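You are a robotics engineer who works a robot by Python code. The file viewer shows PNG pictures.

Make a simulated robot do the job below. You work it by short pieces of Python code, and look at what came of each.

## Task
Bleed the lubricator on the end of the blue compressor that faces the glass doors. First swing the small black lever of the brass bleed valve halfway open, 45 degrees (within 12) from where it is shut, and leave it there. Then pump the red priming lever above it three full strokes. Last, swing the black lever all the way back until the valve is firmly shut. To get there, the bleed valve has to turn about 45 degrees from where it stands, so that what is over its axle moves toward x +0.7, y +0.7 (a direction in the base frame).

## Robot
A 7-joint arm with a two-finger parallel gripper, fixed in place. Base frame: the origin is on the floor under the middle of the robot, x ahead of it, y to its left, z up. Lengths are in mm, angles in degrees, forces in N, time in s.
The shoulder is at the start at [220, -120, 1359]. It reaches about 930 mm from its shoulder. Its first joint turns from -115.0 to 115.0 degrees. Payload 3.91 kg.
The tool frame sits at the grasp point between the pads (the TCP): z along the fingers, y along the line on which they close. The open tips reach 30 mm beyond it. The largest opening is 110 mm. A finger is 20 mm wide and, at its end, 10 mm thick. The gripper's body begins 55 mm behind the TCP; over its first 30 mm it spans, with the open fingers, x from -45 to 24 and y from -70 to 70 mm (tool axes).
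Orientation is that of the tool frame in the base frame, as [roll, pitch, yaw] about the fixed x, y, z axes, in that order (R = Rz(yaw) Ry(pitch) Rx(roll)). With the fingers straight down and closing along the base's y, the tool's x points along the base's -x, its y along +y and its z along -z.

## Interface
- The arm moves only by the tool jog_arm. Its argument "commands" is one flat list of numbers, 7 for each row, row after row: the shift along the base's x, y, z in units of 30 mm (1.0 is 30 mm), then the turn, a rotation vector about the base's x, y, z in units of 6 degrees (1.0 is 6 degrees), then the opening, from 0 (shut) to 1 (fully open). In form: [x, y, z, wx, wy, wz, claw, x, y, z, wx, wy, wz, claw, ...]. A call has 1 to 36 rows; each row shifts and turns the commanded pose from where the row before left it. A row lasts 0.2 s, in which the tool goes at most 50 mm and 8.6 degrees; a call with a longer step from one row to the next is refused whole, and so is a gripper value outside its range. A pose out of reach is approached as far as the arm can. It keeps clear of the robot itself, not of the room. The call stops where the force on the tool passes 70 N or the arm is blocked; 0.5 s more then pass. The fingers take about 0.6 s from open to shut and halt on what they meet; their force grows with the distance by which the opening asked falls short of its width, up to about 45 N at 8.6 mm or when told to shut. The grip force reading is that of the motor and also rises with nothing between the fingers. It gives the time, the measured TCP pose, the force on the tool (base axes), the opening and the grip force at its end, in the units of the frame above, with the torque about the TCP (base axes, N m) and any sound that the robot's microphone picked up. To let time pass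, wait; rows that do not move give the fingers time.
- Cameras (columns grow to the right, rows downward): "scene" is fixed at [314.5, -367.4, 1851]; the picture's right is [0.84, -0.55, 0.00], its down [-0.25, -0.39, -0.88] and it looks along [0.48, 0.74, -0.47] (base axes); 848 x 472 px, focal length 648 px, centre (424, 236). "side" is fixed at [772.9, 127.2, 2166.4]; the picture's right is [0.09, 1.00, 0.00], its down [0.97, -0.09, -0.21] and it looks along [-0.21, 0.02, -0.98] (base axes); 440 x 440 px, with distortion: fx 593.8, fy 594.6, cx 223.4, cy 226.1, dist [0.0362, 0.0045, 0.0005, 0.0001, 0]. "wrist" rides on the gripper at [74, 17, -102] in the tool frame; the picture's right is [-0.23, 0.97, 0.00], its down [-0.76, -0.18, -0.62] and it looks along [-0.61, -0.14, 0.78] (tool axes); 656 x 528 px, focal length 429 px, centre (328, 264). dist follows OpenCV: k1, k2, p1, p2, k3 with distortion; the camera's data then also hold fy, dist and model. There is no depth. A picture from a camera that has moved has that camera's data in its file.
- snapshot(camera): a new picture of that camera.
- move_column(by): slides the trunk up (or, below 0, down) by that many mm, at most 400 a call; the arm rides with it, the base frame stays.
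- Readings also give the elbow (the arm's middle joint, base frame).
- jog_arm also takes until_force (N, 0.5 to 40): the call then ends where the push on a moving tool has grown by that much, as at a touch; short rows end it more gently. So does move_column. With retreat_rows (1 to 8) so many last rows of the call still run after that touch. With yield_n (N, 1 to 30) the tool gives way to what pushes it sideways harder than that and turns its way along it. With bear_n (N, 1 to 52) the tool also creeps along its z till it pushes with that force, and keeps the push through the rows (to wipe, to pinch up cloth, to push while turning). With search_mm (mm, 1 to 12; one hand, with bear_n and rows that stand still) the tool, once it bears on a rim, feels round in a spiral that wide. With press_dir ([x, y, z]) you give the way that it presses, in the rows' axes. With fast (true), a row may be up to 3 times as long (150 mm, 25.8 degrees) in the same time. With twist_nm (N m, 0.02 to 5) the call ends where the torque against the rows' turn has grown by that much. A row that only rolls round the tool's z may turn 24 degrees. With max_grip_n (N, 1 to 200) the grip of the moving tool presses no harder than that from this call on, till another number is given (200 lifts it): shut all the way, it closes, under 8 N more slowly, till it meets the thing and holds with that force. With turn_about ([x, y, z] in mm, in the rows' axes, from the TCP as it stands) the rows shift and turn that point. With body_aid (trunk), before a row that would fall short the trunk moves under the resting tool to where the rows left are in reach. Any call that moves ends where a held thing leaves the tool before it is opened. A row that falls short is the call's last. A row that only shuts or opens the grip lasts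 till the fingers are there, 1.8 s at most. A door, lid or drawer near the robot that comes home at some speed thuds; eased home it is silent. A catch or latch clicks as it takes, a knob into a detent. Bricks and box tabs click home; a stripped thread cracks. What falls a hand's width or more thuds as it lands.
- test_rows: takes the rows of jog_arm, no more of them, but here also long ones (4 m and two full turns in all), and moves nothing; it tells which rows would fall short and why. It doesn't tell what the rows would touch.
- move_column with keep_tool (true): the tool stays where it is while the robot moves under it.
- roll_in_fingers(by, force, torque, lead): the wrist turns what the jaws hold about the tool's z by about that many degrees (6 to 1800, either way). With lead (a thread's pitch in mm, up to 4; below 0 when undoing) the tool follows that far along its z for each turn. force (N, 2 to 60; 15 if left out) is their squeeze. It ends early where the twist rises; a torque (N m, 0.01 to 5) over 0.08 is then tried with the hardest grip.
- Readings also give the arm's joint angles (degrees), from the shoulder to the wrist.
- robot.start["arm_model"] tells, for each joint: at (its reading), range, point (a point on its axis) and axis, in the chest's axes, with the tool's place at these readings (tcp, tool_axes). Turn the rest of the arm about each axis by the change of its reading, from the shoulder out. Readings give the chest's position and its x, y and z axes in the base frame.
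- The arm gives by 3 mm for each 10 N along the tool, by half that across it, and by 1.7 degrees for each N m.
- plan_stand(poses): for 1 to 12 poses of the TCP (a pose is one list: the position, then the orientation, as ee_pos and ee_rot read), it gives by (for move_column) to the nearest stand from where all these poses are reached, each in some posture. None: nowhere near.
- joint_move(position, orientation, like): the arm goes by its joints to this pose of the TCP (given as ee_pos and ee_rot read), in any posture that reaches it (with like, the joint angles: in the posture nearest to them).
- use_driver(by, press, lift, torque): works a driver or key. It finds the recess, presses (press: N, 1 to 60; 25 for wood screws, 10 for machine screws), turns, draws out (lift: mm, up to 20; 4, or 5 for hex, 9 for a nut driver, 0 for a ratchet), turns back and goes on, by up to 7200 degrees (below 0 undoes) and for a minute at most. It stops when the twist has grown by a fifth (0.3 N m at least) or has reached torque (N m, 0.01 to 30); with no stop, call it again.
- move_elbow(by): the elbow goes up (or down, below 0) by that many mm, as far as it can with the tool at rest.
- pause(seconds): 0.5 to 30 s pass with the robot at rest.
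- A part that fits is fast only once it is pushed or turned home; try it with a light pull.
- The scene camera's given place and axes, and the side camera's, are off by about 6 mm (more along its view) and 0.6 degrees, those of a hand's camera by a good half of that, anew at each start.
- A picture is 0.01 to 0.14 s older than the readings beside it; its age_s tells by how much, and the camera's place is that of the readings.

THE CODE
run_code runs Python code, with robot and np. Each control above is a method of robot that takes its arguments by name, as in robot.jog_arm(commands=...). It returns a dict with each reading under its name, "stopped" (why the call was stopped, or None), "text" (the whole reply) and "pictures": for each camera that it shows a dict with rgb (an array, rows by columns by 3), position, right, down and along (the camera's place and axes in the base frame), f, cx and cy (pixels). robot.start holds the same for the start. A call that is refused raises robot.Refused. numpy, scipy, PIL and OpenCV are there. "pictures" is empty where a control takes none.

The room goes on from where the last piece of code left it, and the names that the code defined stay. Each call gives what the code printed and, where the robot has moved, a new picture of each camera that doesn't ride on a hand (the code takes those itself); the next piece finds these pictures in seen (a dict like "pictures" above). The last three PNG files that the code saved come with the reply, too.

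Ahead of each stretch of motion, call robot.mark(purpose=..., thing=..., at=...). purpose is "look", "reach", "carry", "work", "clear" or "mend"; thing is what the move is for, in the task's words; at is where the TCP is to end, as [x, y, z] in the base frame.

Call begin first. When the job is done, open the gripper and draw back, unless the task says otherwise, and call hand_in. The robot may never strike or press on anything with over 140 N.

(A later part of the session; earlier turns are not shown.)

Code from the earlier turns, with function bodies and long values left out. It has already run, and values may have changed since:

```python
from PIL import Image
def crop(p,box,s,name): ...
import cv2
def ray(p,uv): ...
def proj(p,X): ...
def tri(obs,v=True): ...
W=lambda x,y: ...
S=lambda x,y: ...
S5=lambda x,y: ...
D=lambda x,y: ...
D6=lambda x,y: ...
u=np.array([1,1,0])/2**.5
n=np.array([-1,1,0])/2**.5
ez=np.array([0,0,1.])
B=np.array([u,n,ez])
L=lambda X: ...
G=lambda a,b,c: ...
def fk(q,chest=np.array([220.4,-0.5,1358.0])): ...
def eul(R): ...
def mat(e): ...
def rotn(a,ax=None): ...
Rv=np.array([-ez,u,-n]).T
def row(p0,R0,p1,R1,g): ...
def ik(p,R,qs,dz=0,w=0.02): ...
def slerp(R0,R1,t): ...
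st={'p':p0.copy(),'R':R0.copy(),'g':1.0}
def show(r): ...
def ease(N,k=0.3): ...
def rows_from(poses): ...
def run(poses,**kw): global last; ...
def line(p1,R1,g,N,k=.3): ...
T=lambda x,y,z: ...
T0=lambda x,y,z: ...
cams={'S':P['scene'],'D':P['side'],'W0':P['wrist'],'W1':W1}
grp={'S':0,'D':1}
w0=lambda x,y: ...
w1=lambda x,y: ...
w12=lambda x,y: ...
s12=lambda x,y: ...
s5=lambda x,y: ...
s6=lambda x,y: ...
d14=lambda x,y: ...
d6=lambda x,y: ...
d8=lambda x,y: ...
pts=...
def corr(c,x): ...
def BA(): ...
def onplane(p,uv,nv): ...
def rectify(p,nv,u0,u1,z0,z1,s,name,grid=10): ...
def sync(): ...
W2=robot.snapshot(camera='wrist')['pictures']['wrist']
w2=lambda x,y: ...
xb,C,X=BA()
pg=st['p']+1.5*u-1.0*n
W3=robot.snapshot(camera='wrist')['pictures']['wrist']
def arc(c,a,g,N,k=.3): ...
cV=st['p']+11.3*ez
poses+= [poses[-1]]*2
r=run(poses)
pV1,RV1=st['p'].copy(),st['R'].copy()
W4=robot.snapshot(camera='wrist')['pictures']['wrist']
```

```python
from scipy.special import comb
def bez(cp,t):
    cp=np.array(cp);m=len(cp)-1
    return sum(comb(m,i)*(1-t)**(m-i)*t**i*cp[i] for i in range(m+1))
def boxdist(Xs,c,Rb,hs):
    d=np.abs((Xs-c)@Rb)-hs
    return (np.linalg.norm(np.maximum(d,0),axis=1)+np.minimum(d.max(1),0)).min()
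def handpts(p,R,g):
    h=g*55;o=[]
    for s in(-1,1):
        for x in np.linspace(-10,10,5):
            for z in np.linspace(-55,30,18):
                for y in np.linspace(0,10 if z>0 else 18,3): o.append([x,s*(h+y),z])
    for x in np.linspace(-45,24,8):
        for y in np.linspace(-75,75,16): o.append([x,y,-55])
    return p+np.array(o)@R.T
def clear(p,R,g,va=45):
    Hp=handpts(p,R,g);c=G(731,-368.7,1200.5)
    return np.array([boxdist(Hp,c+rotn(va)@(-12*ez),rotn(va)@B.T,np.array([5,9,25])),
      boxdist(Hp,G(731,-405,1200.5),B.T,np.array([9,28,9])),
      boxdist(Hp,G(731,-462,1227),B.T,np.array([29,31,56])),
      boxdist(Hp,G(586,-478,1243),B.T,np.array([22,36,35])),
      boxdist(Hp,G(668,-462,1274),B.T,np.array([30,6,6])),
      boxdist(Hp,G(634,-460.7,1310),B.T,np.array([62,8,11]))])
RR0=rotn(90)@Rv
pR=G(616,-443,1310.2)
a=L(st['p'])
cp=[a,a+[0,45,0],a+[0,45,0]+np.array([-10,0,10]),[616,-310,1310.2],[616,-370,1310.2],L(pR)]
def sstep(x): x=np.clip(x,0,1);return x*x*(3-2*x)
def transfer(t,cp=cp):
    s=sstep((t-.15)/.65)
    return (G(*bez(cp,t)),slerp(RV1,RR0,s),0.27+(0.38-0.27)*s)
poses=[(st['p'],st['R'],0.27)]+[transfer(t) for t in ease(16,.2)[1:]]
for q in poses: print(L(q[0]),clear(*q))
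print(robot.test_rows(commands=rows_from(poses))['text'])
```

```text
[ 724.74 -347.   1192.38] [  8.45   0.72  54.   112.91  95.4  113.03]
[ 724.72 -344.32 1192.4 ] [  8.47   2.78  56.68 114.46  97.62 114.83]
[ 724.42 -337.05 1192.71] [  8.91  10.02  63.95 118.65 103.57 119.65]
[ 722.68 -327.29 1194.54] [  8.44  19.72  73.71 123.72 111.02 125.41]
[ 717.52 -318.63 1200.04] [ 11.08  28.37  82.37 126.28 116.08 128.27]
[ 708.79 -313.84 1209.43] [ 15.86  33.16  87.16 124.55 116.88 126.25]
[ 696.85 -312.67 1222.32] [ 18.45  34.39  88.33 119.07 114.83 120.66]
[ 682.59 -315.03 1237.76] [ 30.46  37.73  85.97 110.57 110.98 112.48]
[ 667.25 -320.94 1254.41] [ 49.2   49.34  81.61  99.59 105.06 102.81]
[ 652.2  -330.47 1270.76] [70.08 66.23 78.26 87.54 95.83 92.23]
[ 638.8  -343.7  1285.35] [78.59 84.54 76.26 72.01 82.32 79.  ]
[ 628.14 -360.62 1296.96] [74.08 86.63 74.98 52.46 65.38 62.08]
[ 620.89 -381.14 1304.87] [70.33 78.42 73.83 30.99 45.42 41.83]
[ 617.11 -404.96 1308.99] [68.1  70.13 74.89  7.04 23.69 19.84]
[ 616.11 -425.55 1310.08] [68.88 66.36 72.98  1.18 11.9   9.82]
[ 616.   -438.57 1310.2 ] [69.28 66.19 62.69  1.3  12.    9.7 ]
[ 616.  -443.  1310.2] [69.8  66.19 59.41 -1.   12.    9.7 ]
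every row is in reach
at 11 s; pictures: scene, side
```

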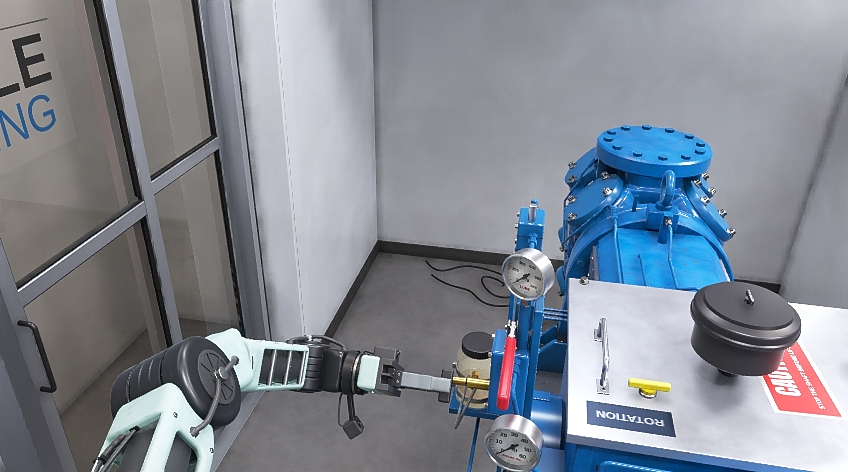

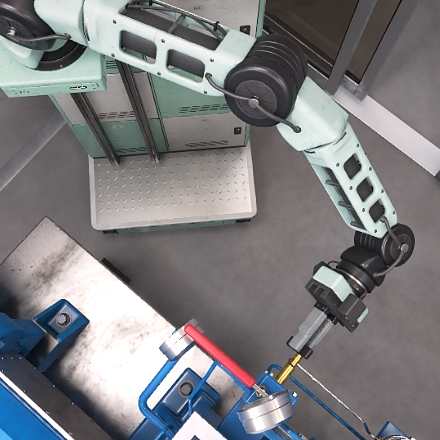

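```python
pR=G(626,-443,1310.5)
cp=[a,a+[0,45,0],a+[0,50,0]+np.array([-15,0,18]),[626,-315,1310.5],[626,-350,1310.5],[626,-395,1310.5],L(pR)]
def transfer(t,cp=cp):
    s=sstep((t-.13)/.6)
    return (G(*bez(cp,t)),slerp(RV1,RR0,s),0.27+(0.36-0.27)*s)
poses=[(st['p'],st['R'],0.27)]+[transfer(t) for t in ease(16,.2)[1:]]
cl=np.array([clear(*q) for q in poses]);print(cl[2:].min(0))
assert cl[2:].min()>5
robot.mark(purpose='reach',thing='red priming lever',at=[float(x) for x in pR])
r=run(poses);print(r['text']);r_5=last
W5=robot.snapshot(camera='wrist')['pictures']['wrist']
crop(W5,(0,0,656,528),2,'a.png')
crop(robot.snapshot(camera='scene')['pictures']['scene'],(420,300,560,440),7,'b.png')
crop(robot.snapshot(camera='side')['pictures']['side'],(160,280,340,420),7,'c.png')
```

```text
[ 7.66 11.91 53.01  8.    2.11  8.3 ]
Traceback (most recent call last):
  File "code15", line 9, in <module>
    assert cl[2:].min()>5
           ^^^^^^^^^^^^^^
AssertionError
at 11 s; pictures: none, as the robot has not moved
```

```python
pR=G(621.5,-443,1310.5)
cp=[a,a+[0,45,0],a+[0,50,0]+np.array([-15,0,18]),[621.5,-315,1310.5],[621.5,-350,1310.5],[621.5,-395,1310.5],L(pR)]
def transfer(t,cp=cp):
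    s=sstep((t-.13)/.6)
    return (G(*bez(cp,t)),slerp(RV1,RR0,s),0.27+(0.36-0.27)*s)
poses=[(st['p'],st['R'],0.27)]+[transfer(t) for t in ease(16,.2)[1:]]
cl=np.array([clear(*q) for q in poses]);print(cl[2:].min(0))
assert cl[2:].min()>3
robot.mark(purpose='reach',thing='red priming lever',at=[float(x) for x in pR])
r=run(poses);print(r['text']);r_5=last
W5=robot.snapshot(camera='wrist')['pictures']['wrist']
crop(W5,(0,0,656,528),2,'a.png')
crop(robot.snapshot(camera='scene')['pictures']['scene'],(420,300,560,440),7,'b.png')
crop(robot.snapshot(camera='side')['pictures']['side'],(160,280,340,420),7,'c.png')
```

```text
[ 7.61 11.91 55.76  3.5   6.53  8.3 ]
t 15.0 stopped None | TCP(u,n,z) [ 619.21 -443.71 1311.5 ] rot vs Rv [-0.24 90.4   0.39] | F [ 0.   0.  -0.5] T [0.01 0.01 0.  ] | w 38.1 gf 0.2
t: 15.0
ee_pos: [751.6, 124.1, 1311.5]
ee_rot: [-90.1, -0.4, -134.6]
ft_force: [0.0, 0.0, -0.5]
ft_torque: [0.0, 0.01, 0.0]
gripper_width: 38.1
gripper_force: 0.2
joint angles: [-65.6, 55.6, -30.1, 94.0, -73.8, 71.3, 52.2]
elbow: [377.2, 178.1, 1548.4]
joints allow a turn about the tool's z of: [200.0, -220.0]
trunk travel left (down, up): [-934.0, 56.0]
chest position: [220.9, 0.4, 1357.8]
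chest axes: [[1.0, 0.0, -0.0009], [0.0, 1.0, -0.0002], [0.0009, 0.0002, 1.0]]
at 15 s; pictures: scene, side, a.png, b.png, c.png
```

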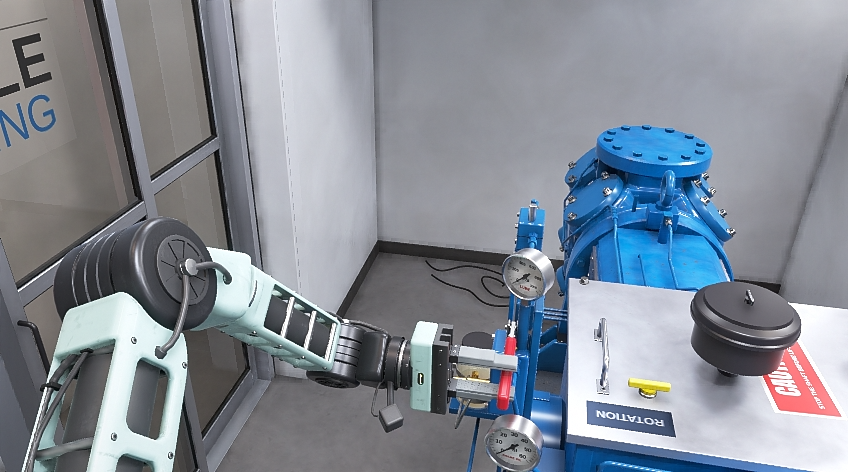

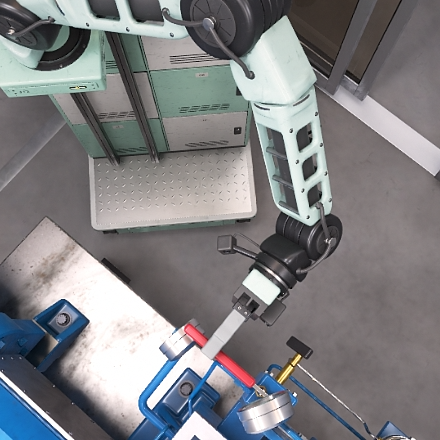

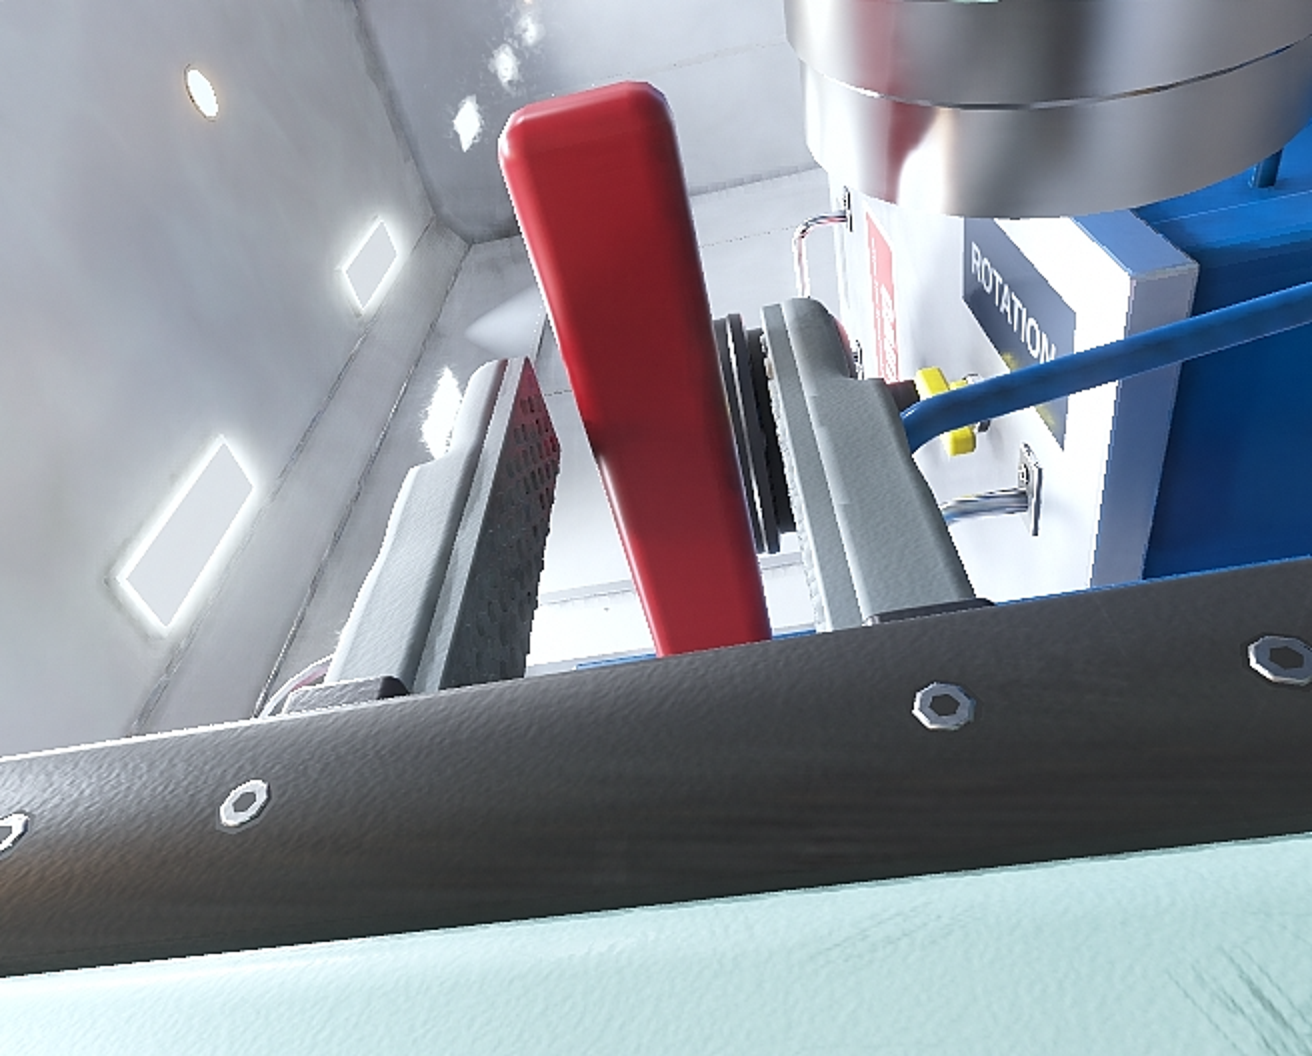

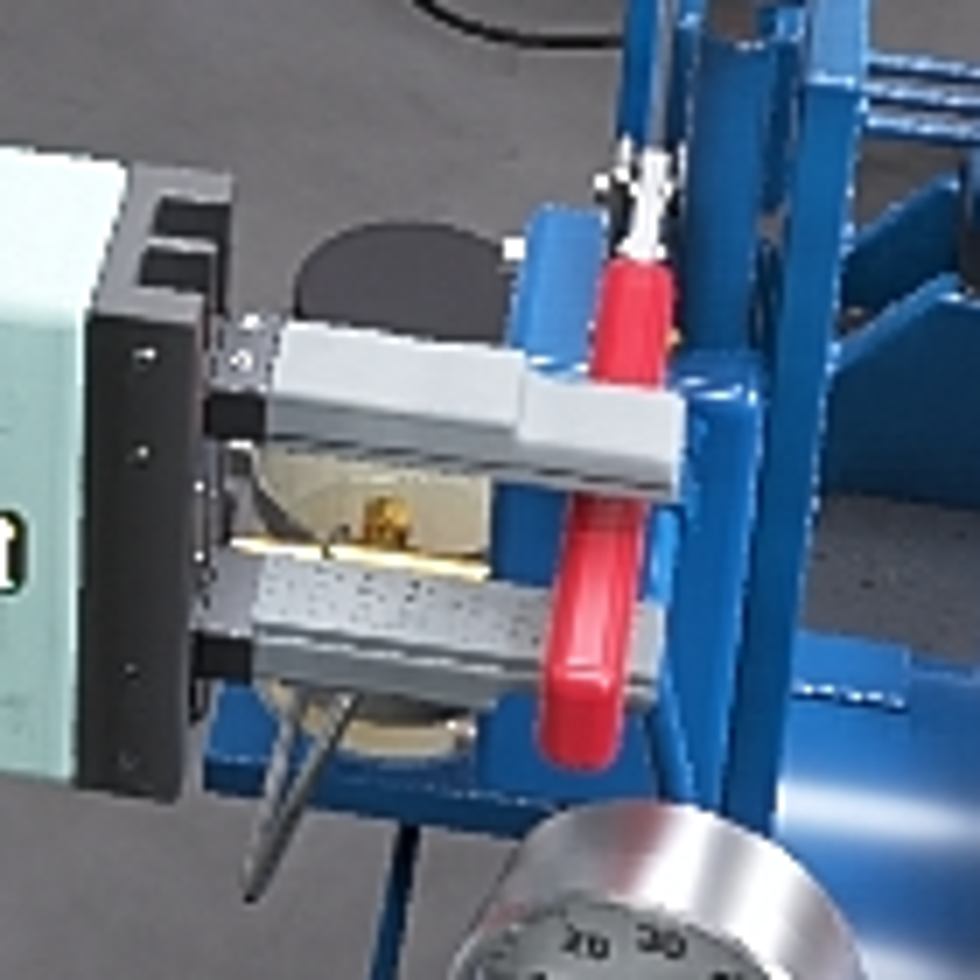

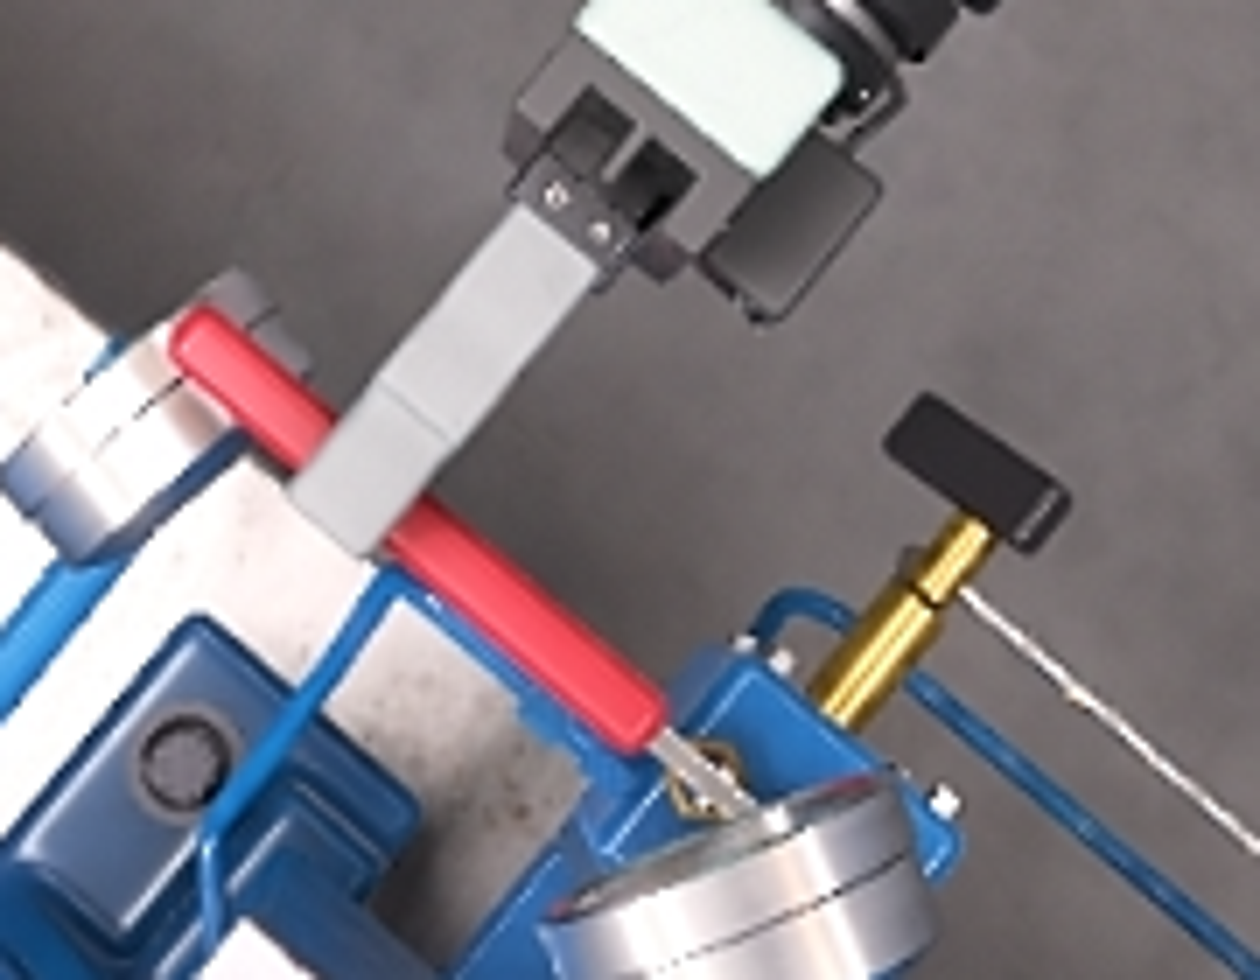

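```python
def corrp(p,k):
    cams['tmp']=p;grp['tmp']=k;q=corr('tmp',xb);del cams['tmp'];return q
def overlay(p,box,s,angs,name):
    ims=[]
    for va in angs:
        im=np.array(Image.fromarray(p['rgb']).crop(box).resize(((box[2]-box[0])*s,(box[3]-box[1])*s),Image.BICUBIC))
        c=G(731,-368.7,1200.3)
        cs=[c+rotn(va)@G(x,y,z) for x in(-5,5) for y in(-9,9) for z in(-37,12.5)]
        uv=np.array([(proj(p,k)-box[:2])*s for k in cs]).astype(np.int32)
        cv2.polylines(im,[cv2.convexHull(uv)],True,(0,255,0),1);cv2.putText(im,str(va),(5,25),0,.8,(255,255,0),2)
        ims.append(im)
    Image.fromarray(np.hstack(ims)).save(name)
overlay(corrp(seen['side'],1),(275,325,325,375),9,[33,45,57],'a.png')
pg=st['p']-1.0*ez
robot.mark(purpose='reach',thing='red priming lever',at=[float(x) for x in np.array(last['ee_pos'])-ez])
r=run([(pg,RR0,0.25),(pg,RR0,0.0),(pg,RR0,0.0),(pg,RR0,0.0)]);print(r['text']);r_6=last
```

```text
t 16.1 stopped None | TCP(u,n,z) [ 618.29 -444.49 1311.1 ] rot vs Rv [-0.32 90.4   0.31] | F [0.   0.57 2.  ] T [-0.    0.01  0.01] | w 22.6 gf 44.6
t: 16.1
ee_pos: [751.5, 122.9, 1311.1]
ee_rot: [-90.0, -0.4, -134.6]
ft_force: [-0.4, 0.4, 2.0]
mean force: [0.75, 0.23, 2.8]
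ft_torque: [-0.01, 0.01, 0.01]
gripper_width: 22.6
gripper_force: 44.6
joint angles: [-65.6, 55.7, -30.1, 94.1, -73.9, 71.2, 52.3]
elbow: [377.2, 178.1, 1548.4]
joints allow a turn about the tool's z of: [200.0, -220.0]
trunk travel left (down, up): [-934.0, 56.0]
chest position: [220.8, 0.4, 1357.8]
chest axes: [[1.0, 0.0, -0.0008], [0.0, 1.0, -0.0002], [0.0008, 0.0002, 1.0]]
at 16 s; pictures: scene, side, a.png
```

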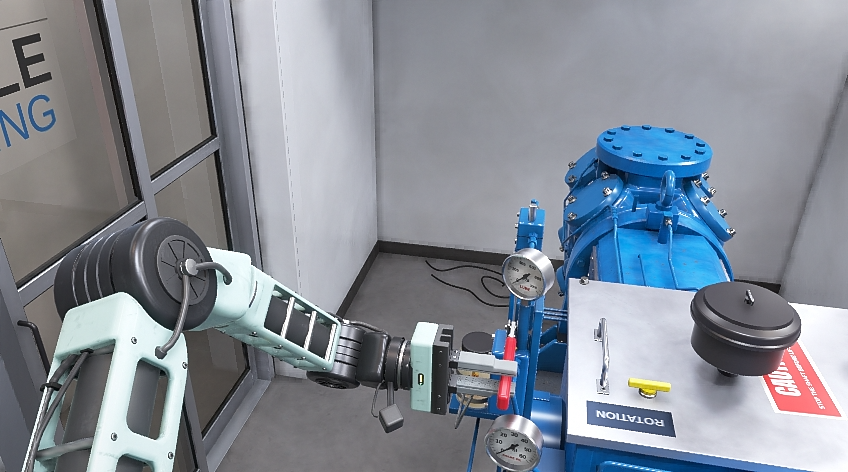

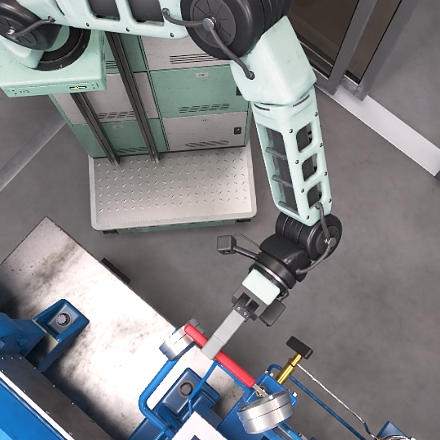

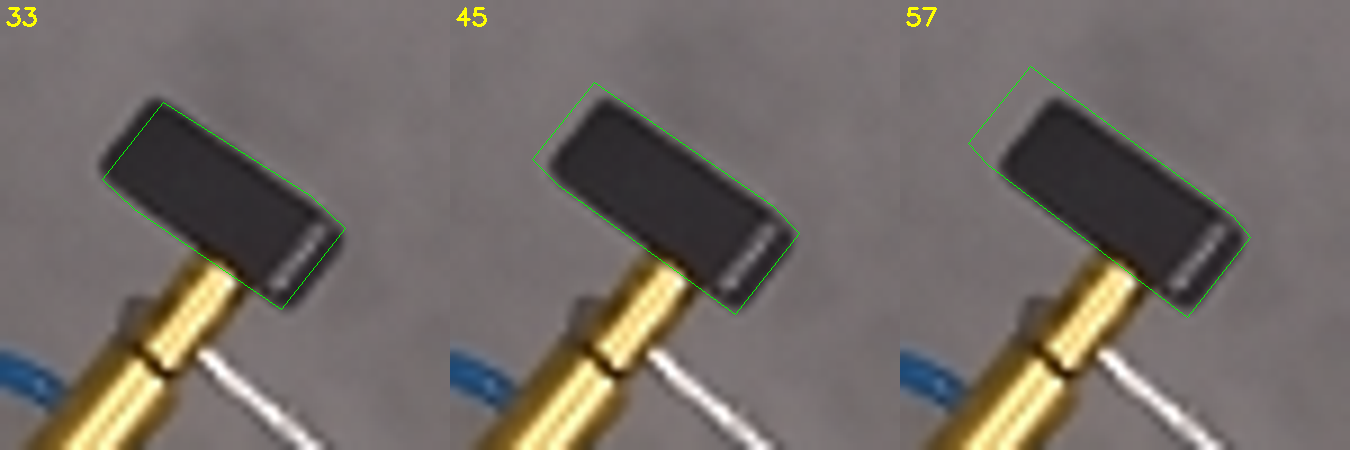

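```python
pR0=st['p'].copy();pRm=np.array(last['ee_pos'])
pivm=G(731.0,L(pRm)[1],1310.8)
cR=pR0+(pivm-pRm)
def lev(r):
    d=L(np.array(r['ee_pos'])-pivm);d0=L(pRm-pivm)
    an=np.degrees(np.arctan2(d[2],-d[0])-np.arctan2(d0[2],-d0[0]))
    F=np.array(r.get('mean force',r['ft_force']))
    print('lever angle %.1f radius %.1f Ftan %.1f Frad %.1f'%(an,np.hypot(d[0],d[2]),F@(rotn(an)@ez),F@(rotn(an)@-u)))
    return an
def at(an): return (cR+rotn(an)@(pR0-cR),rotn(an)@RR0,0.0)
poses=[at(x) for x in np.arange(1.5,45.1,1.5)]
robot.mark(purpose='work',thing='red priming lever',at=[float(x) for x in at(35)[0]])
r=run(poses,until_force=14);print(r['text']);lev(r)
crop(robot.snapshot(camera='wrist')['pictures']['wrist'],(0,0,656,528),1.5,'a.png')
crop(robot.snapshot(camera='scene')['pictures']['scene'],(420,240,580,440),5,'b.png')
```

```text
t 21.5 stopped stopped in row 25: the force on the tool changed by as much as was asked; the commanded pose now lies on the row's line, as far along as the tool got | TCP(u,n,z) [ 634.91 -443.43 1367.9 ] rot vs Rv [  0.21 122.5    0.23] | F [-3.54  0.57 -4.6 ] T [-0.02 -0.4   0.04] | w 22.6 gf 45.1
t: 21.5
ee_pos: [762.5, 135.4, 1367.9]
ee_rot: [-90.3, -32.5, -134.9]
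ft_force: [-2.9, -2.1, -4.6]
ft_torque: [0.27, -0.3, 0.04]
gripper_width: 22.6
gripper_force: 45.1
joint angles: [-63.9, 50.5, -28.6, 90.0, -74.8, 74.1, 12.4]
elbow: [374.8, 152.8, 1577.6]
joints allow a turn about the tool's z of: [240.0, -180.0]
trunk travel left (down, up): [-934.0, 56.0]
chest position: [221.2, -0.1, 1358.2]
chest axes: [[1.0, 0.0, -0.0009], [0.0, 1.0, 0.0], [0.0009, 0.0, 1.0]]
heard: thud
stopped in row 25: the force on the tool changed by as much as was asked; the commanded pose now lies on the row's line, as far along as the tool got
lever angle 30.6 radius 111.8 Ftan -5.8 Frad 0.7
at 22 s; pictures: scene, side, a.png, b.png
```

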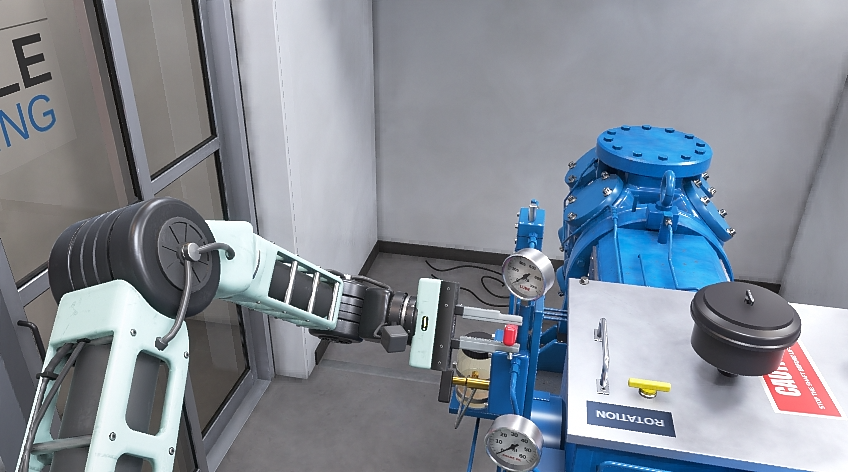

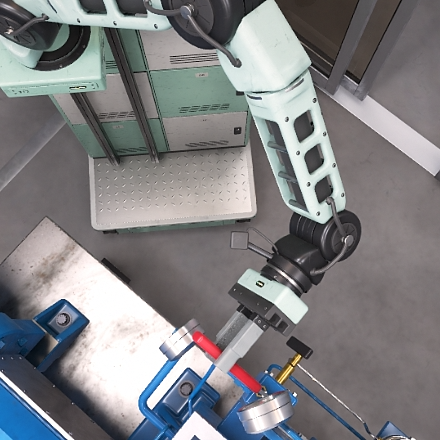

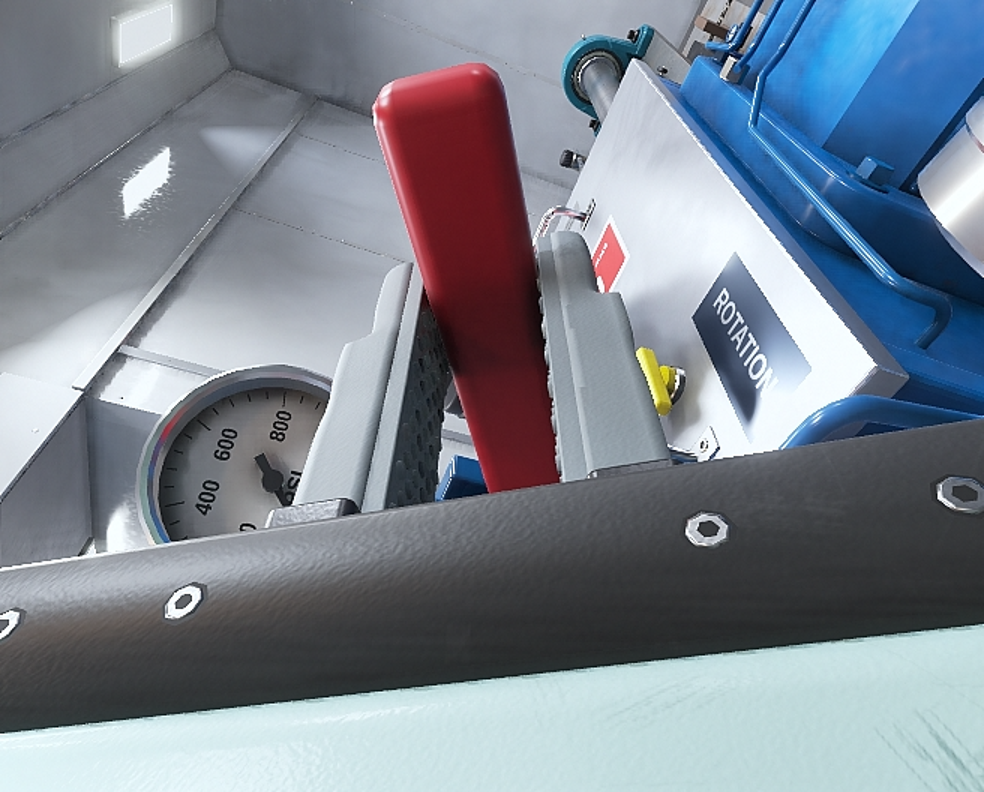

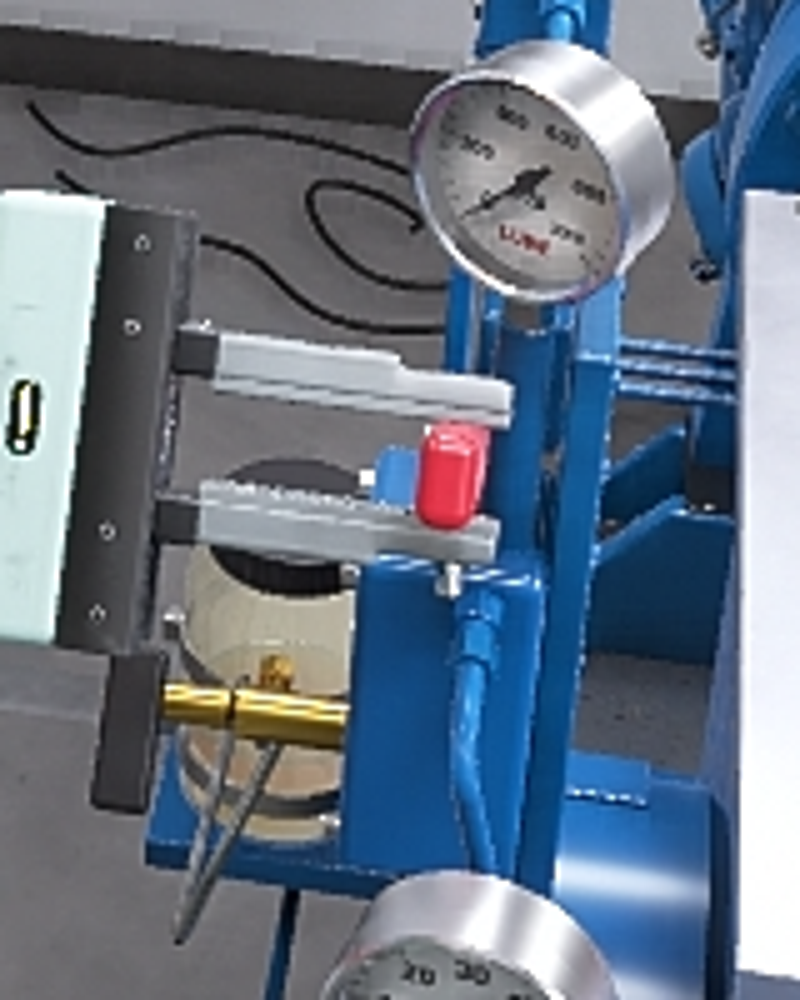

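```python
RRm=mat(r_6['ee_rot'])
def at(an): return (pivm+rotn(an)@(pRm+0.5*u+0.5*n-pivm),rotn(an+0.2)@RR0,0.0)
angs=list(np.arange(29,2.9,-2.5))+list(np.arange(2.5,-5.1,-1.0))
print(angs)
robot.mark(purpose='work',thing='red priming lever',at=[float(x) for x in at(0)[0]])
r=run([at(x) for x in angs],until_force=18);print(r['text']);lev(r)
crop(robot.snapshot(camera='wrist')['pictures']['wrist'],(0,0,656,528),1.5,'a.png')
crop(robot.snapshot(camera='scene')['pictures']['scene'],(420,240,580,440),5,'b.png')
```

```text
[np.float64(29.0), np.float64(26.5), np.float64(24.0), np.float64(21.5), np.float64(19.0), np.float64(16.5), np.float64(14.0), np.float64(11.5), np.float64(9.0), np.float64(6.5), np.float64(4.0), np.float64(2.5), np.float64(1.5), np.float64(0.5), np.float64(-0.5), np.float64(-1.5), np.float64(-2.5), np.float64(-3.5), np.float64(-4.5)]
t 26.2 stopped None | TCP(u,n,z) [ 619.64 -442.44 1310.  ] rot vs Rv [-0.08 88.5  -0.24] | F [-4.81  2.69 15.7 ] T [ 0.11  1.29 -0.03] | w 22.7 gf 45.3
t: 26.2
ee_pos: [751.0, 125.3, 1310.0]
ee_rot: [-89.8, 1.5, -135.1]
ft_force: [-5.3, -1.5, 15.7]
ft_torque: [-0.84, 0.99, -0.03]
gripper_width: 22.7
gripper_force: 45.3
joint angles: [-65.8, 56.4, -30.8, 93.2, -72.9, 71.3, 53.6]
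elbow: [374.5, 180.7, 1544.5]
joints allow a turn about the tool's z of: [190.0, -230.0]
trunk travel left (down, up): [-934.0, 56.0]
chest position: [220.8, -0.6, 1359.0]
chest axes: [[1.0, 0.0, -0.0001], [0.0, 1.0, 0.0], [0.0001, 0.0, 1.0]]
lever angle -0.6 radius 111.4 Ftan 15.7 Frad 4.7
at 26 s; pictures: scene, side, a.png, b.png
```

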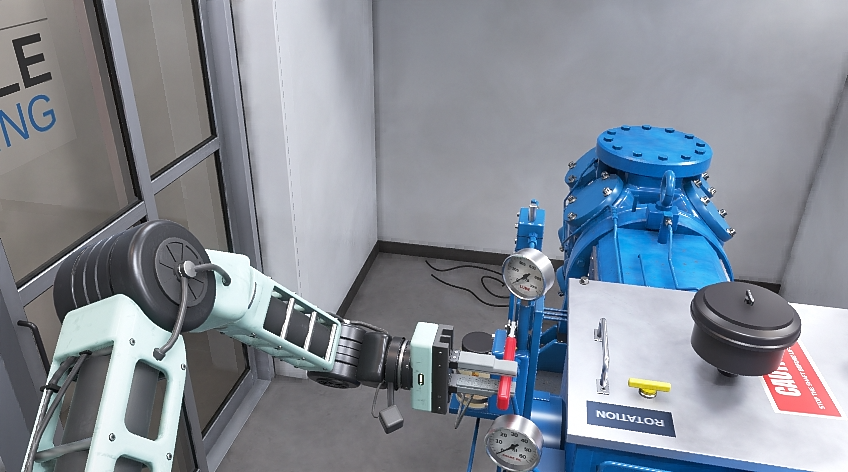

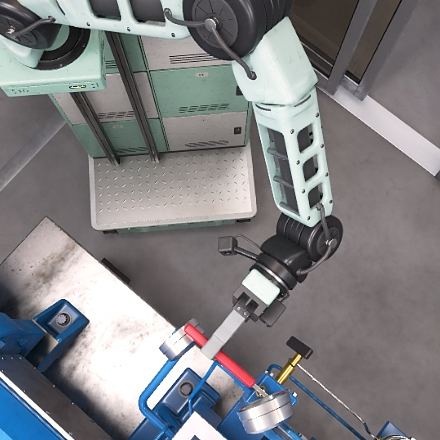

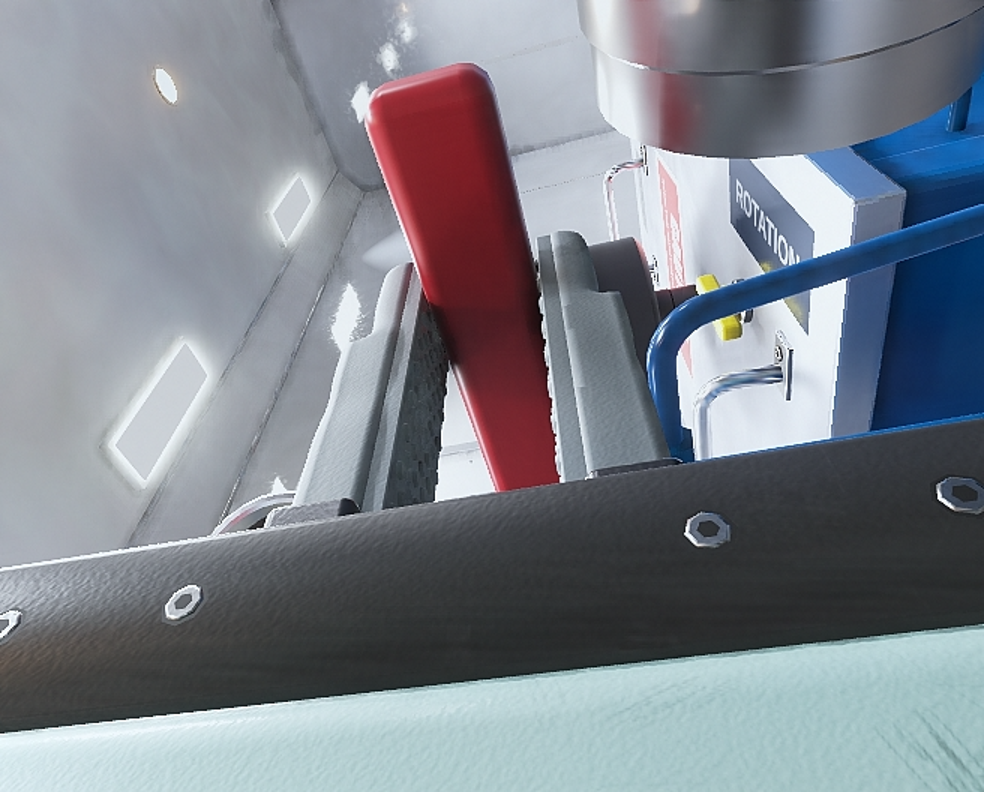

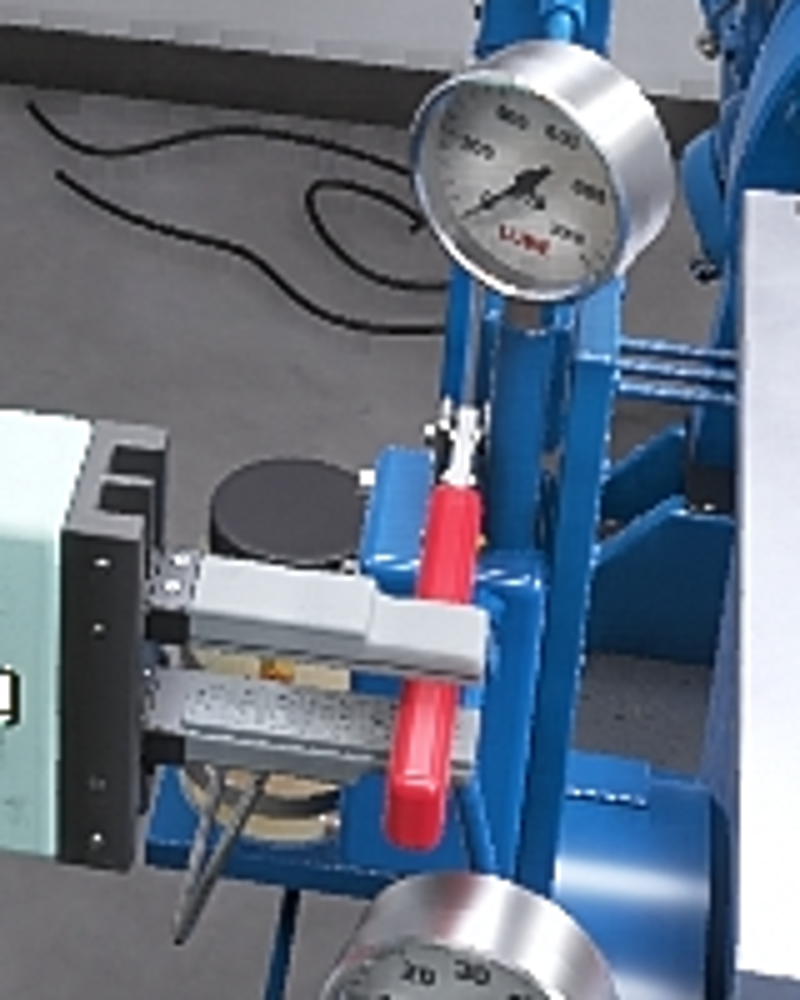

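```python
st['p']=st['p']+1.5*u+2.3*ez-0.7*n; st['R']=rotn(0.7)@st['R']
def swing(a0,a1,N=11):
    robot.mark(purpose='work',thing='red priming lever',at=[float(x) for x in at(np.clip(a1,0,30.5))[0]])
    r=run([at(a0+(a1-a0)*s) for s in ease(N,.4)[1:]])
    print([l for l in r['text'].split('\n') if 'heard' in l])
    return lev(r),r
an0=-3.4
for k in (2,3):
    an,r=swing(an0,33.0)
    F=np.array(r['ft_force'])@(rotn(an)@ez)
    if r['stopped'] or not(30<an<32) : print('check top');break
    an,r=swing(33.0,-1.6);an0=-1.6
    if r['stopped'] or an>0.5: print('check bottom');break
    print('stroke',k,'done')
crop(robot.snapshot(camera='wrist')['pictures']['wrist'],(0,0,656,528),1.5,'a.png')
```

```text
t 28.7 stopped None | TCP(u,n,z) [ 636.18 -444.98 1370.1 ] rot vs Rv [ -0.   122.3   -0.12] | F [-6.01 -0.35 -8.6 ] T [-0.21 -0.35  0.07] | w 22.6 gf 45.8
['heard: thud']
lever angle 31.9 radius 111.8 Ftan -10.5 Frad 0.6
t 31.5 stopped None | TCP(u,n,z) [ 618.08 -443.99 1310.2 ] rot vs Rv [-0.   89.6  -0.16] | F [0.42 0.71 7.6 ] T [ 0.16  0.84 -0.01] | w 22.6 gf 44.8
[]
lever angle -0.5 radius 112.9 Ftan 7.6 Frad -0.5
stroke 2 done
t 33.9 stopped None | TCP(u,n,z) [ 635.83 -444.06 1368.9 ] rot vs Rv [ -0.   122.2   -0.24] | F [-4.24  0.28 -8.7 ] T [ 0.01 -0.18 -0.47] | w 22.6 gf 44.9
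['heard: thud']
lever angle 31.3 radius 111.5 Ftan -9.6 Frad -0.9
t 36.6 stopped None | TCP(u,n,z) [ 617.73 -443.92 1310.4 ] rot vs Rv [-0.16 89.6  -0.  ] | F [-3.04 -0.07 10.4 ] T [0.21 0.76 0.03] | w 22.6 gf 44.7
[]
lever angle -0.4 radius 113.3 Ftan 10.4 Frad 3.0
stroke 3 done
at 37 s; pictures: scene, side, a.png
```

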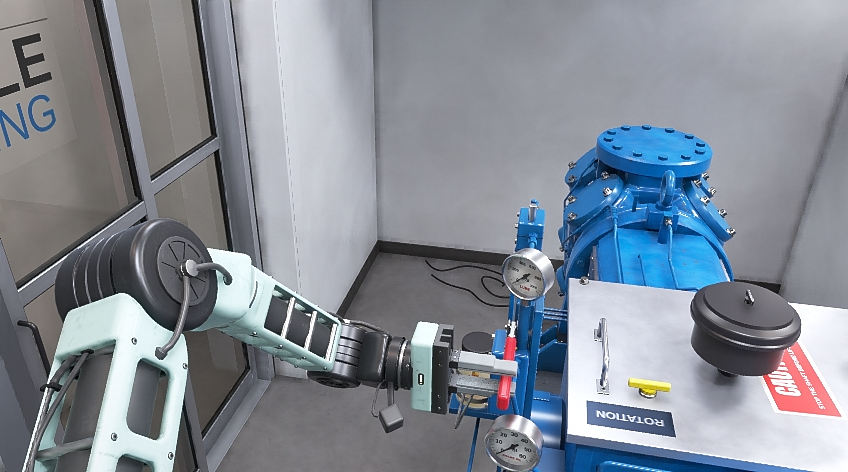

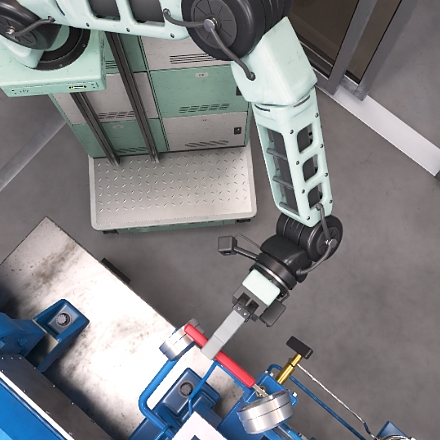

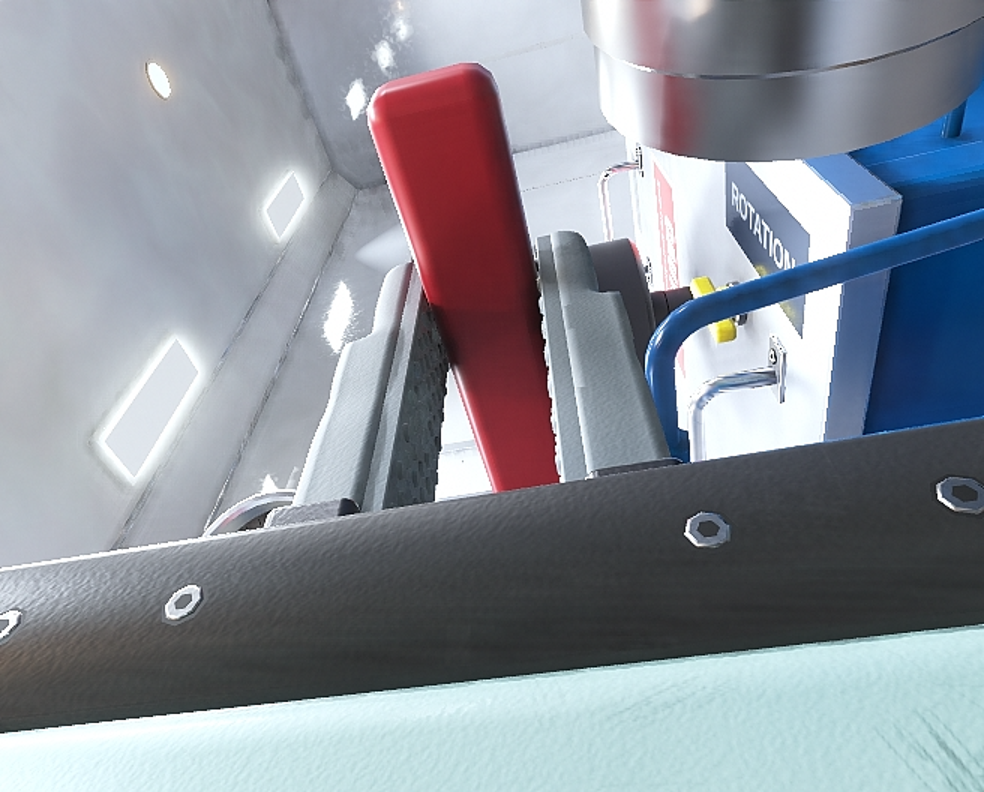

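```python
pb,Rb,_=at(0.0)
b=L(pb);a=np.array([722.6,-347.2,1192.4])
cp=[a,a+[0,45,0],a+[0,50,0]+np.array([-15,0,18]),[b[0]+1,-315,b[2]],[b[0]+1,-350,b[2]],[b[0]+1,-395,b[2]],b]
def transfer(t,cp=cp):
    s=sstep((t-.13)/.6)
    return (G(*bez(cp,t)),slerp(RV1,Rb,s),0.27+(0.34-0.27)*s)
poses=[(pb,Rb,0.0),(pb,Rb,0.34)]+[transfer(1-t) for t in ease(16,.2)[1:]]
cl=np.array([clear(*q) for q in poses]);print(cl[1:-2].min(0),cl[-1])
robot.mark(purpose='clear',thing='red priming lever',at=[float(x) for x in pb])
run([(pb,Rb,0.2),(pb,Rb,0.34)])
assert last['gripper_width']>32
robot.mark(purpose='reach',thing='black lever of the bleed valve',at=[float(x) for x in G(*a)])
r=run(poses[2:]);print(r['text']);r_7=last
W7=robot.snapshot(camera='wrist')['pictures']['wrist']
crop(W7,(100,50,556,400),3,'a.png')
rectify(corrp(W7,2),-361,685,765,1155,1230,10,'b.png');
```

```text
[ 6.49 11.74 56.87  0.67  9.34  6.56] [  9.55   2.69  53.8  111.05  94.88 112.55]
t 37.4 stopped None | TCP(u,n,z) [ 617.87 -443.64 1310.6 ] rot vs Rv [-0.16 89.6  -0.  ] | F [ 0.21  0.64 -0.1 ] T [-0.01  0.02 -0.01] | w 37.7 gf 0.1
t 41.1 stopped None | TCP(u,n,z) [ 721.89 -346.13 1192.1 ] rot vs Rv [-0.43 44.8  -0.09] | F [-0.21 -0.49 -0.5 ] T [ 0.01  0.02 -0.02] | w 30.8 gf 0.2
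t: 41.1
ee_pos: [755.2, 265.7, 1192.1]
ee_rot: [-89.4, 45.2, -134.5]
ft_force: [0.2, -0.5, -0.5]
ft_torque: [-0.01, 0.02, -0.02]
gripper_width: 30.8
gripper_force: 0.2
joint angles: [-66.1, 82.8, -29.7, 52.8, -57.4, 83.1, 83.3]
elbow: [394.4, 221.8, 1374.1]
joints allow a turn about the tool's z of: [120.0, -260.0]
trunk travel left (down, up): [-934.0, 56.0]
chest position: [221.5, 0.2, 1359.3]
chest axes: [[1.0, 0.0, -0.0009], [0.0, 1.0, -0.0003], [0.0009, 0.0003, 1.0]]
at 41 s; pictures: scene, side, a.png, b.png
```

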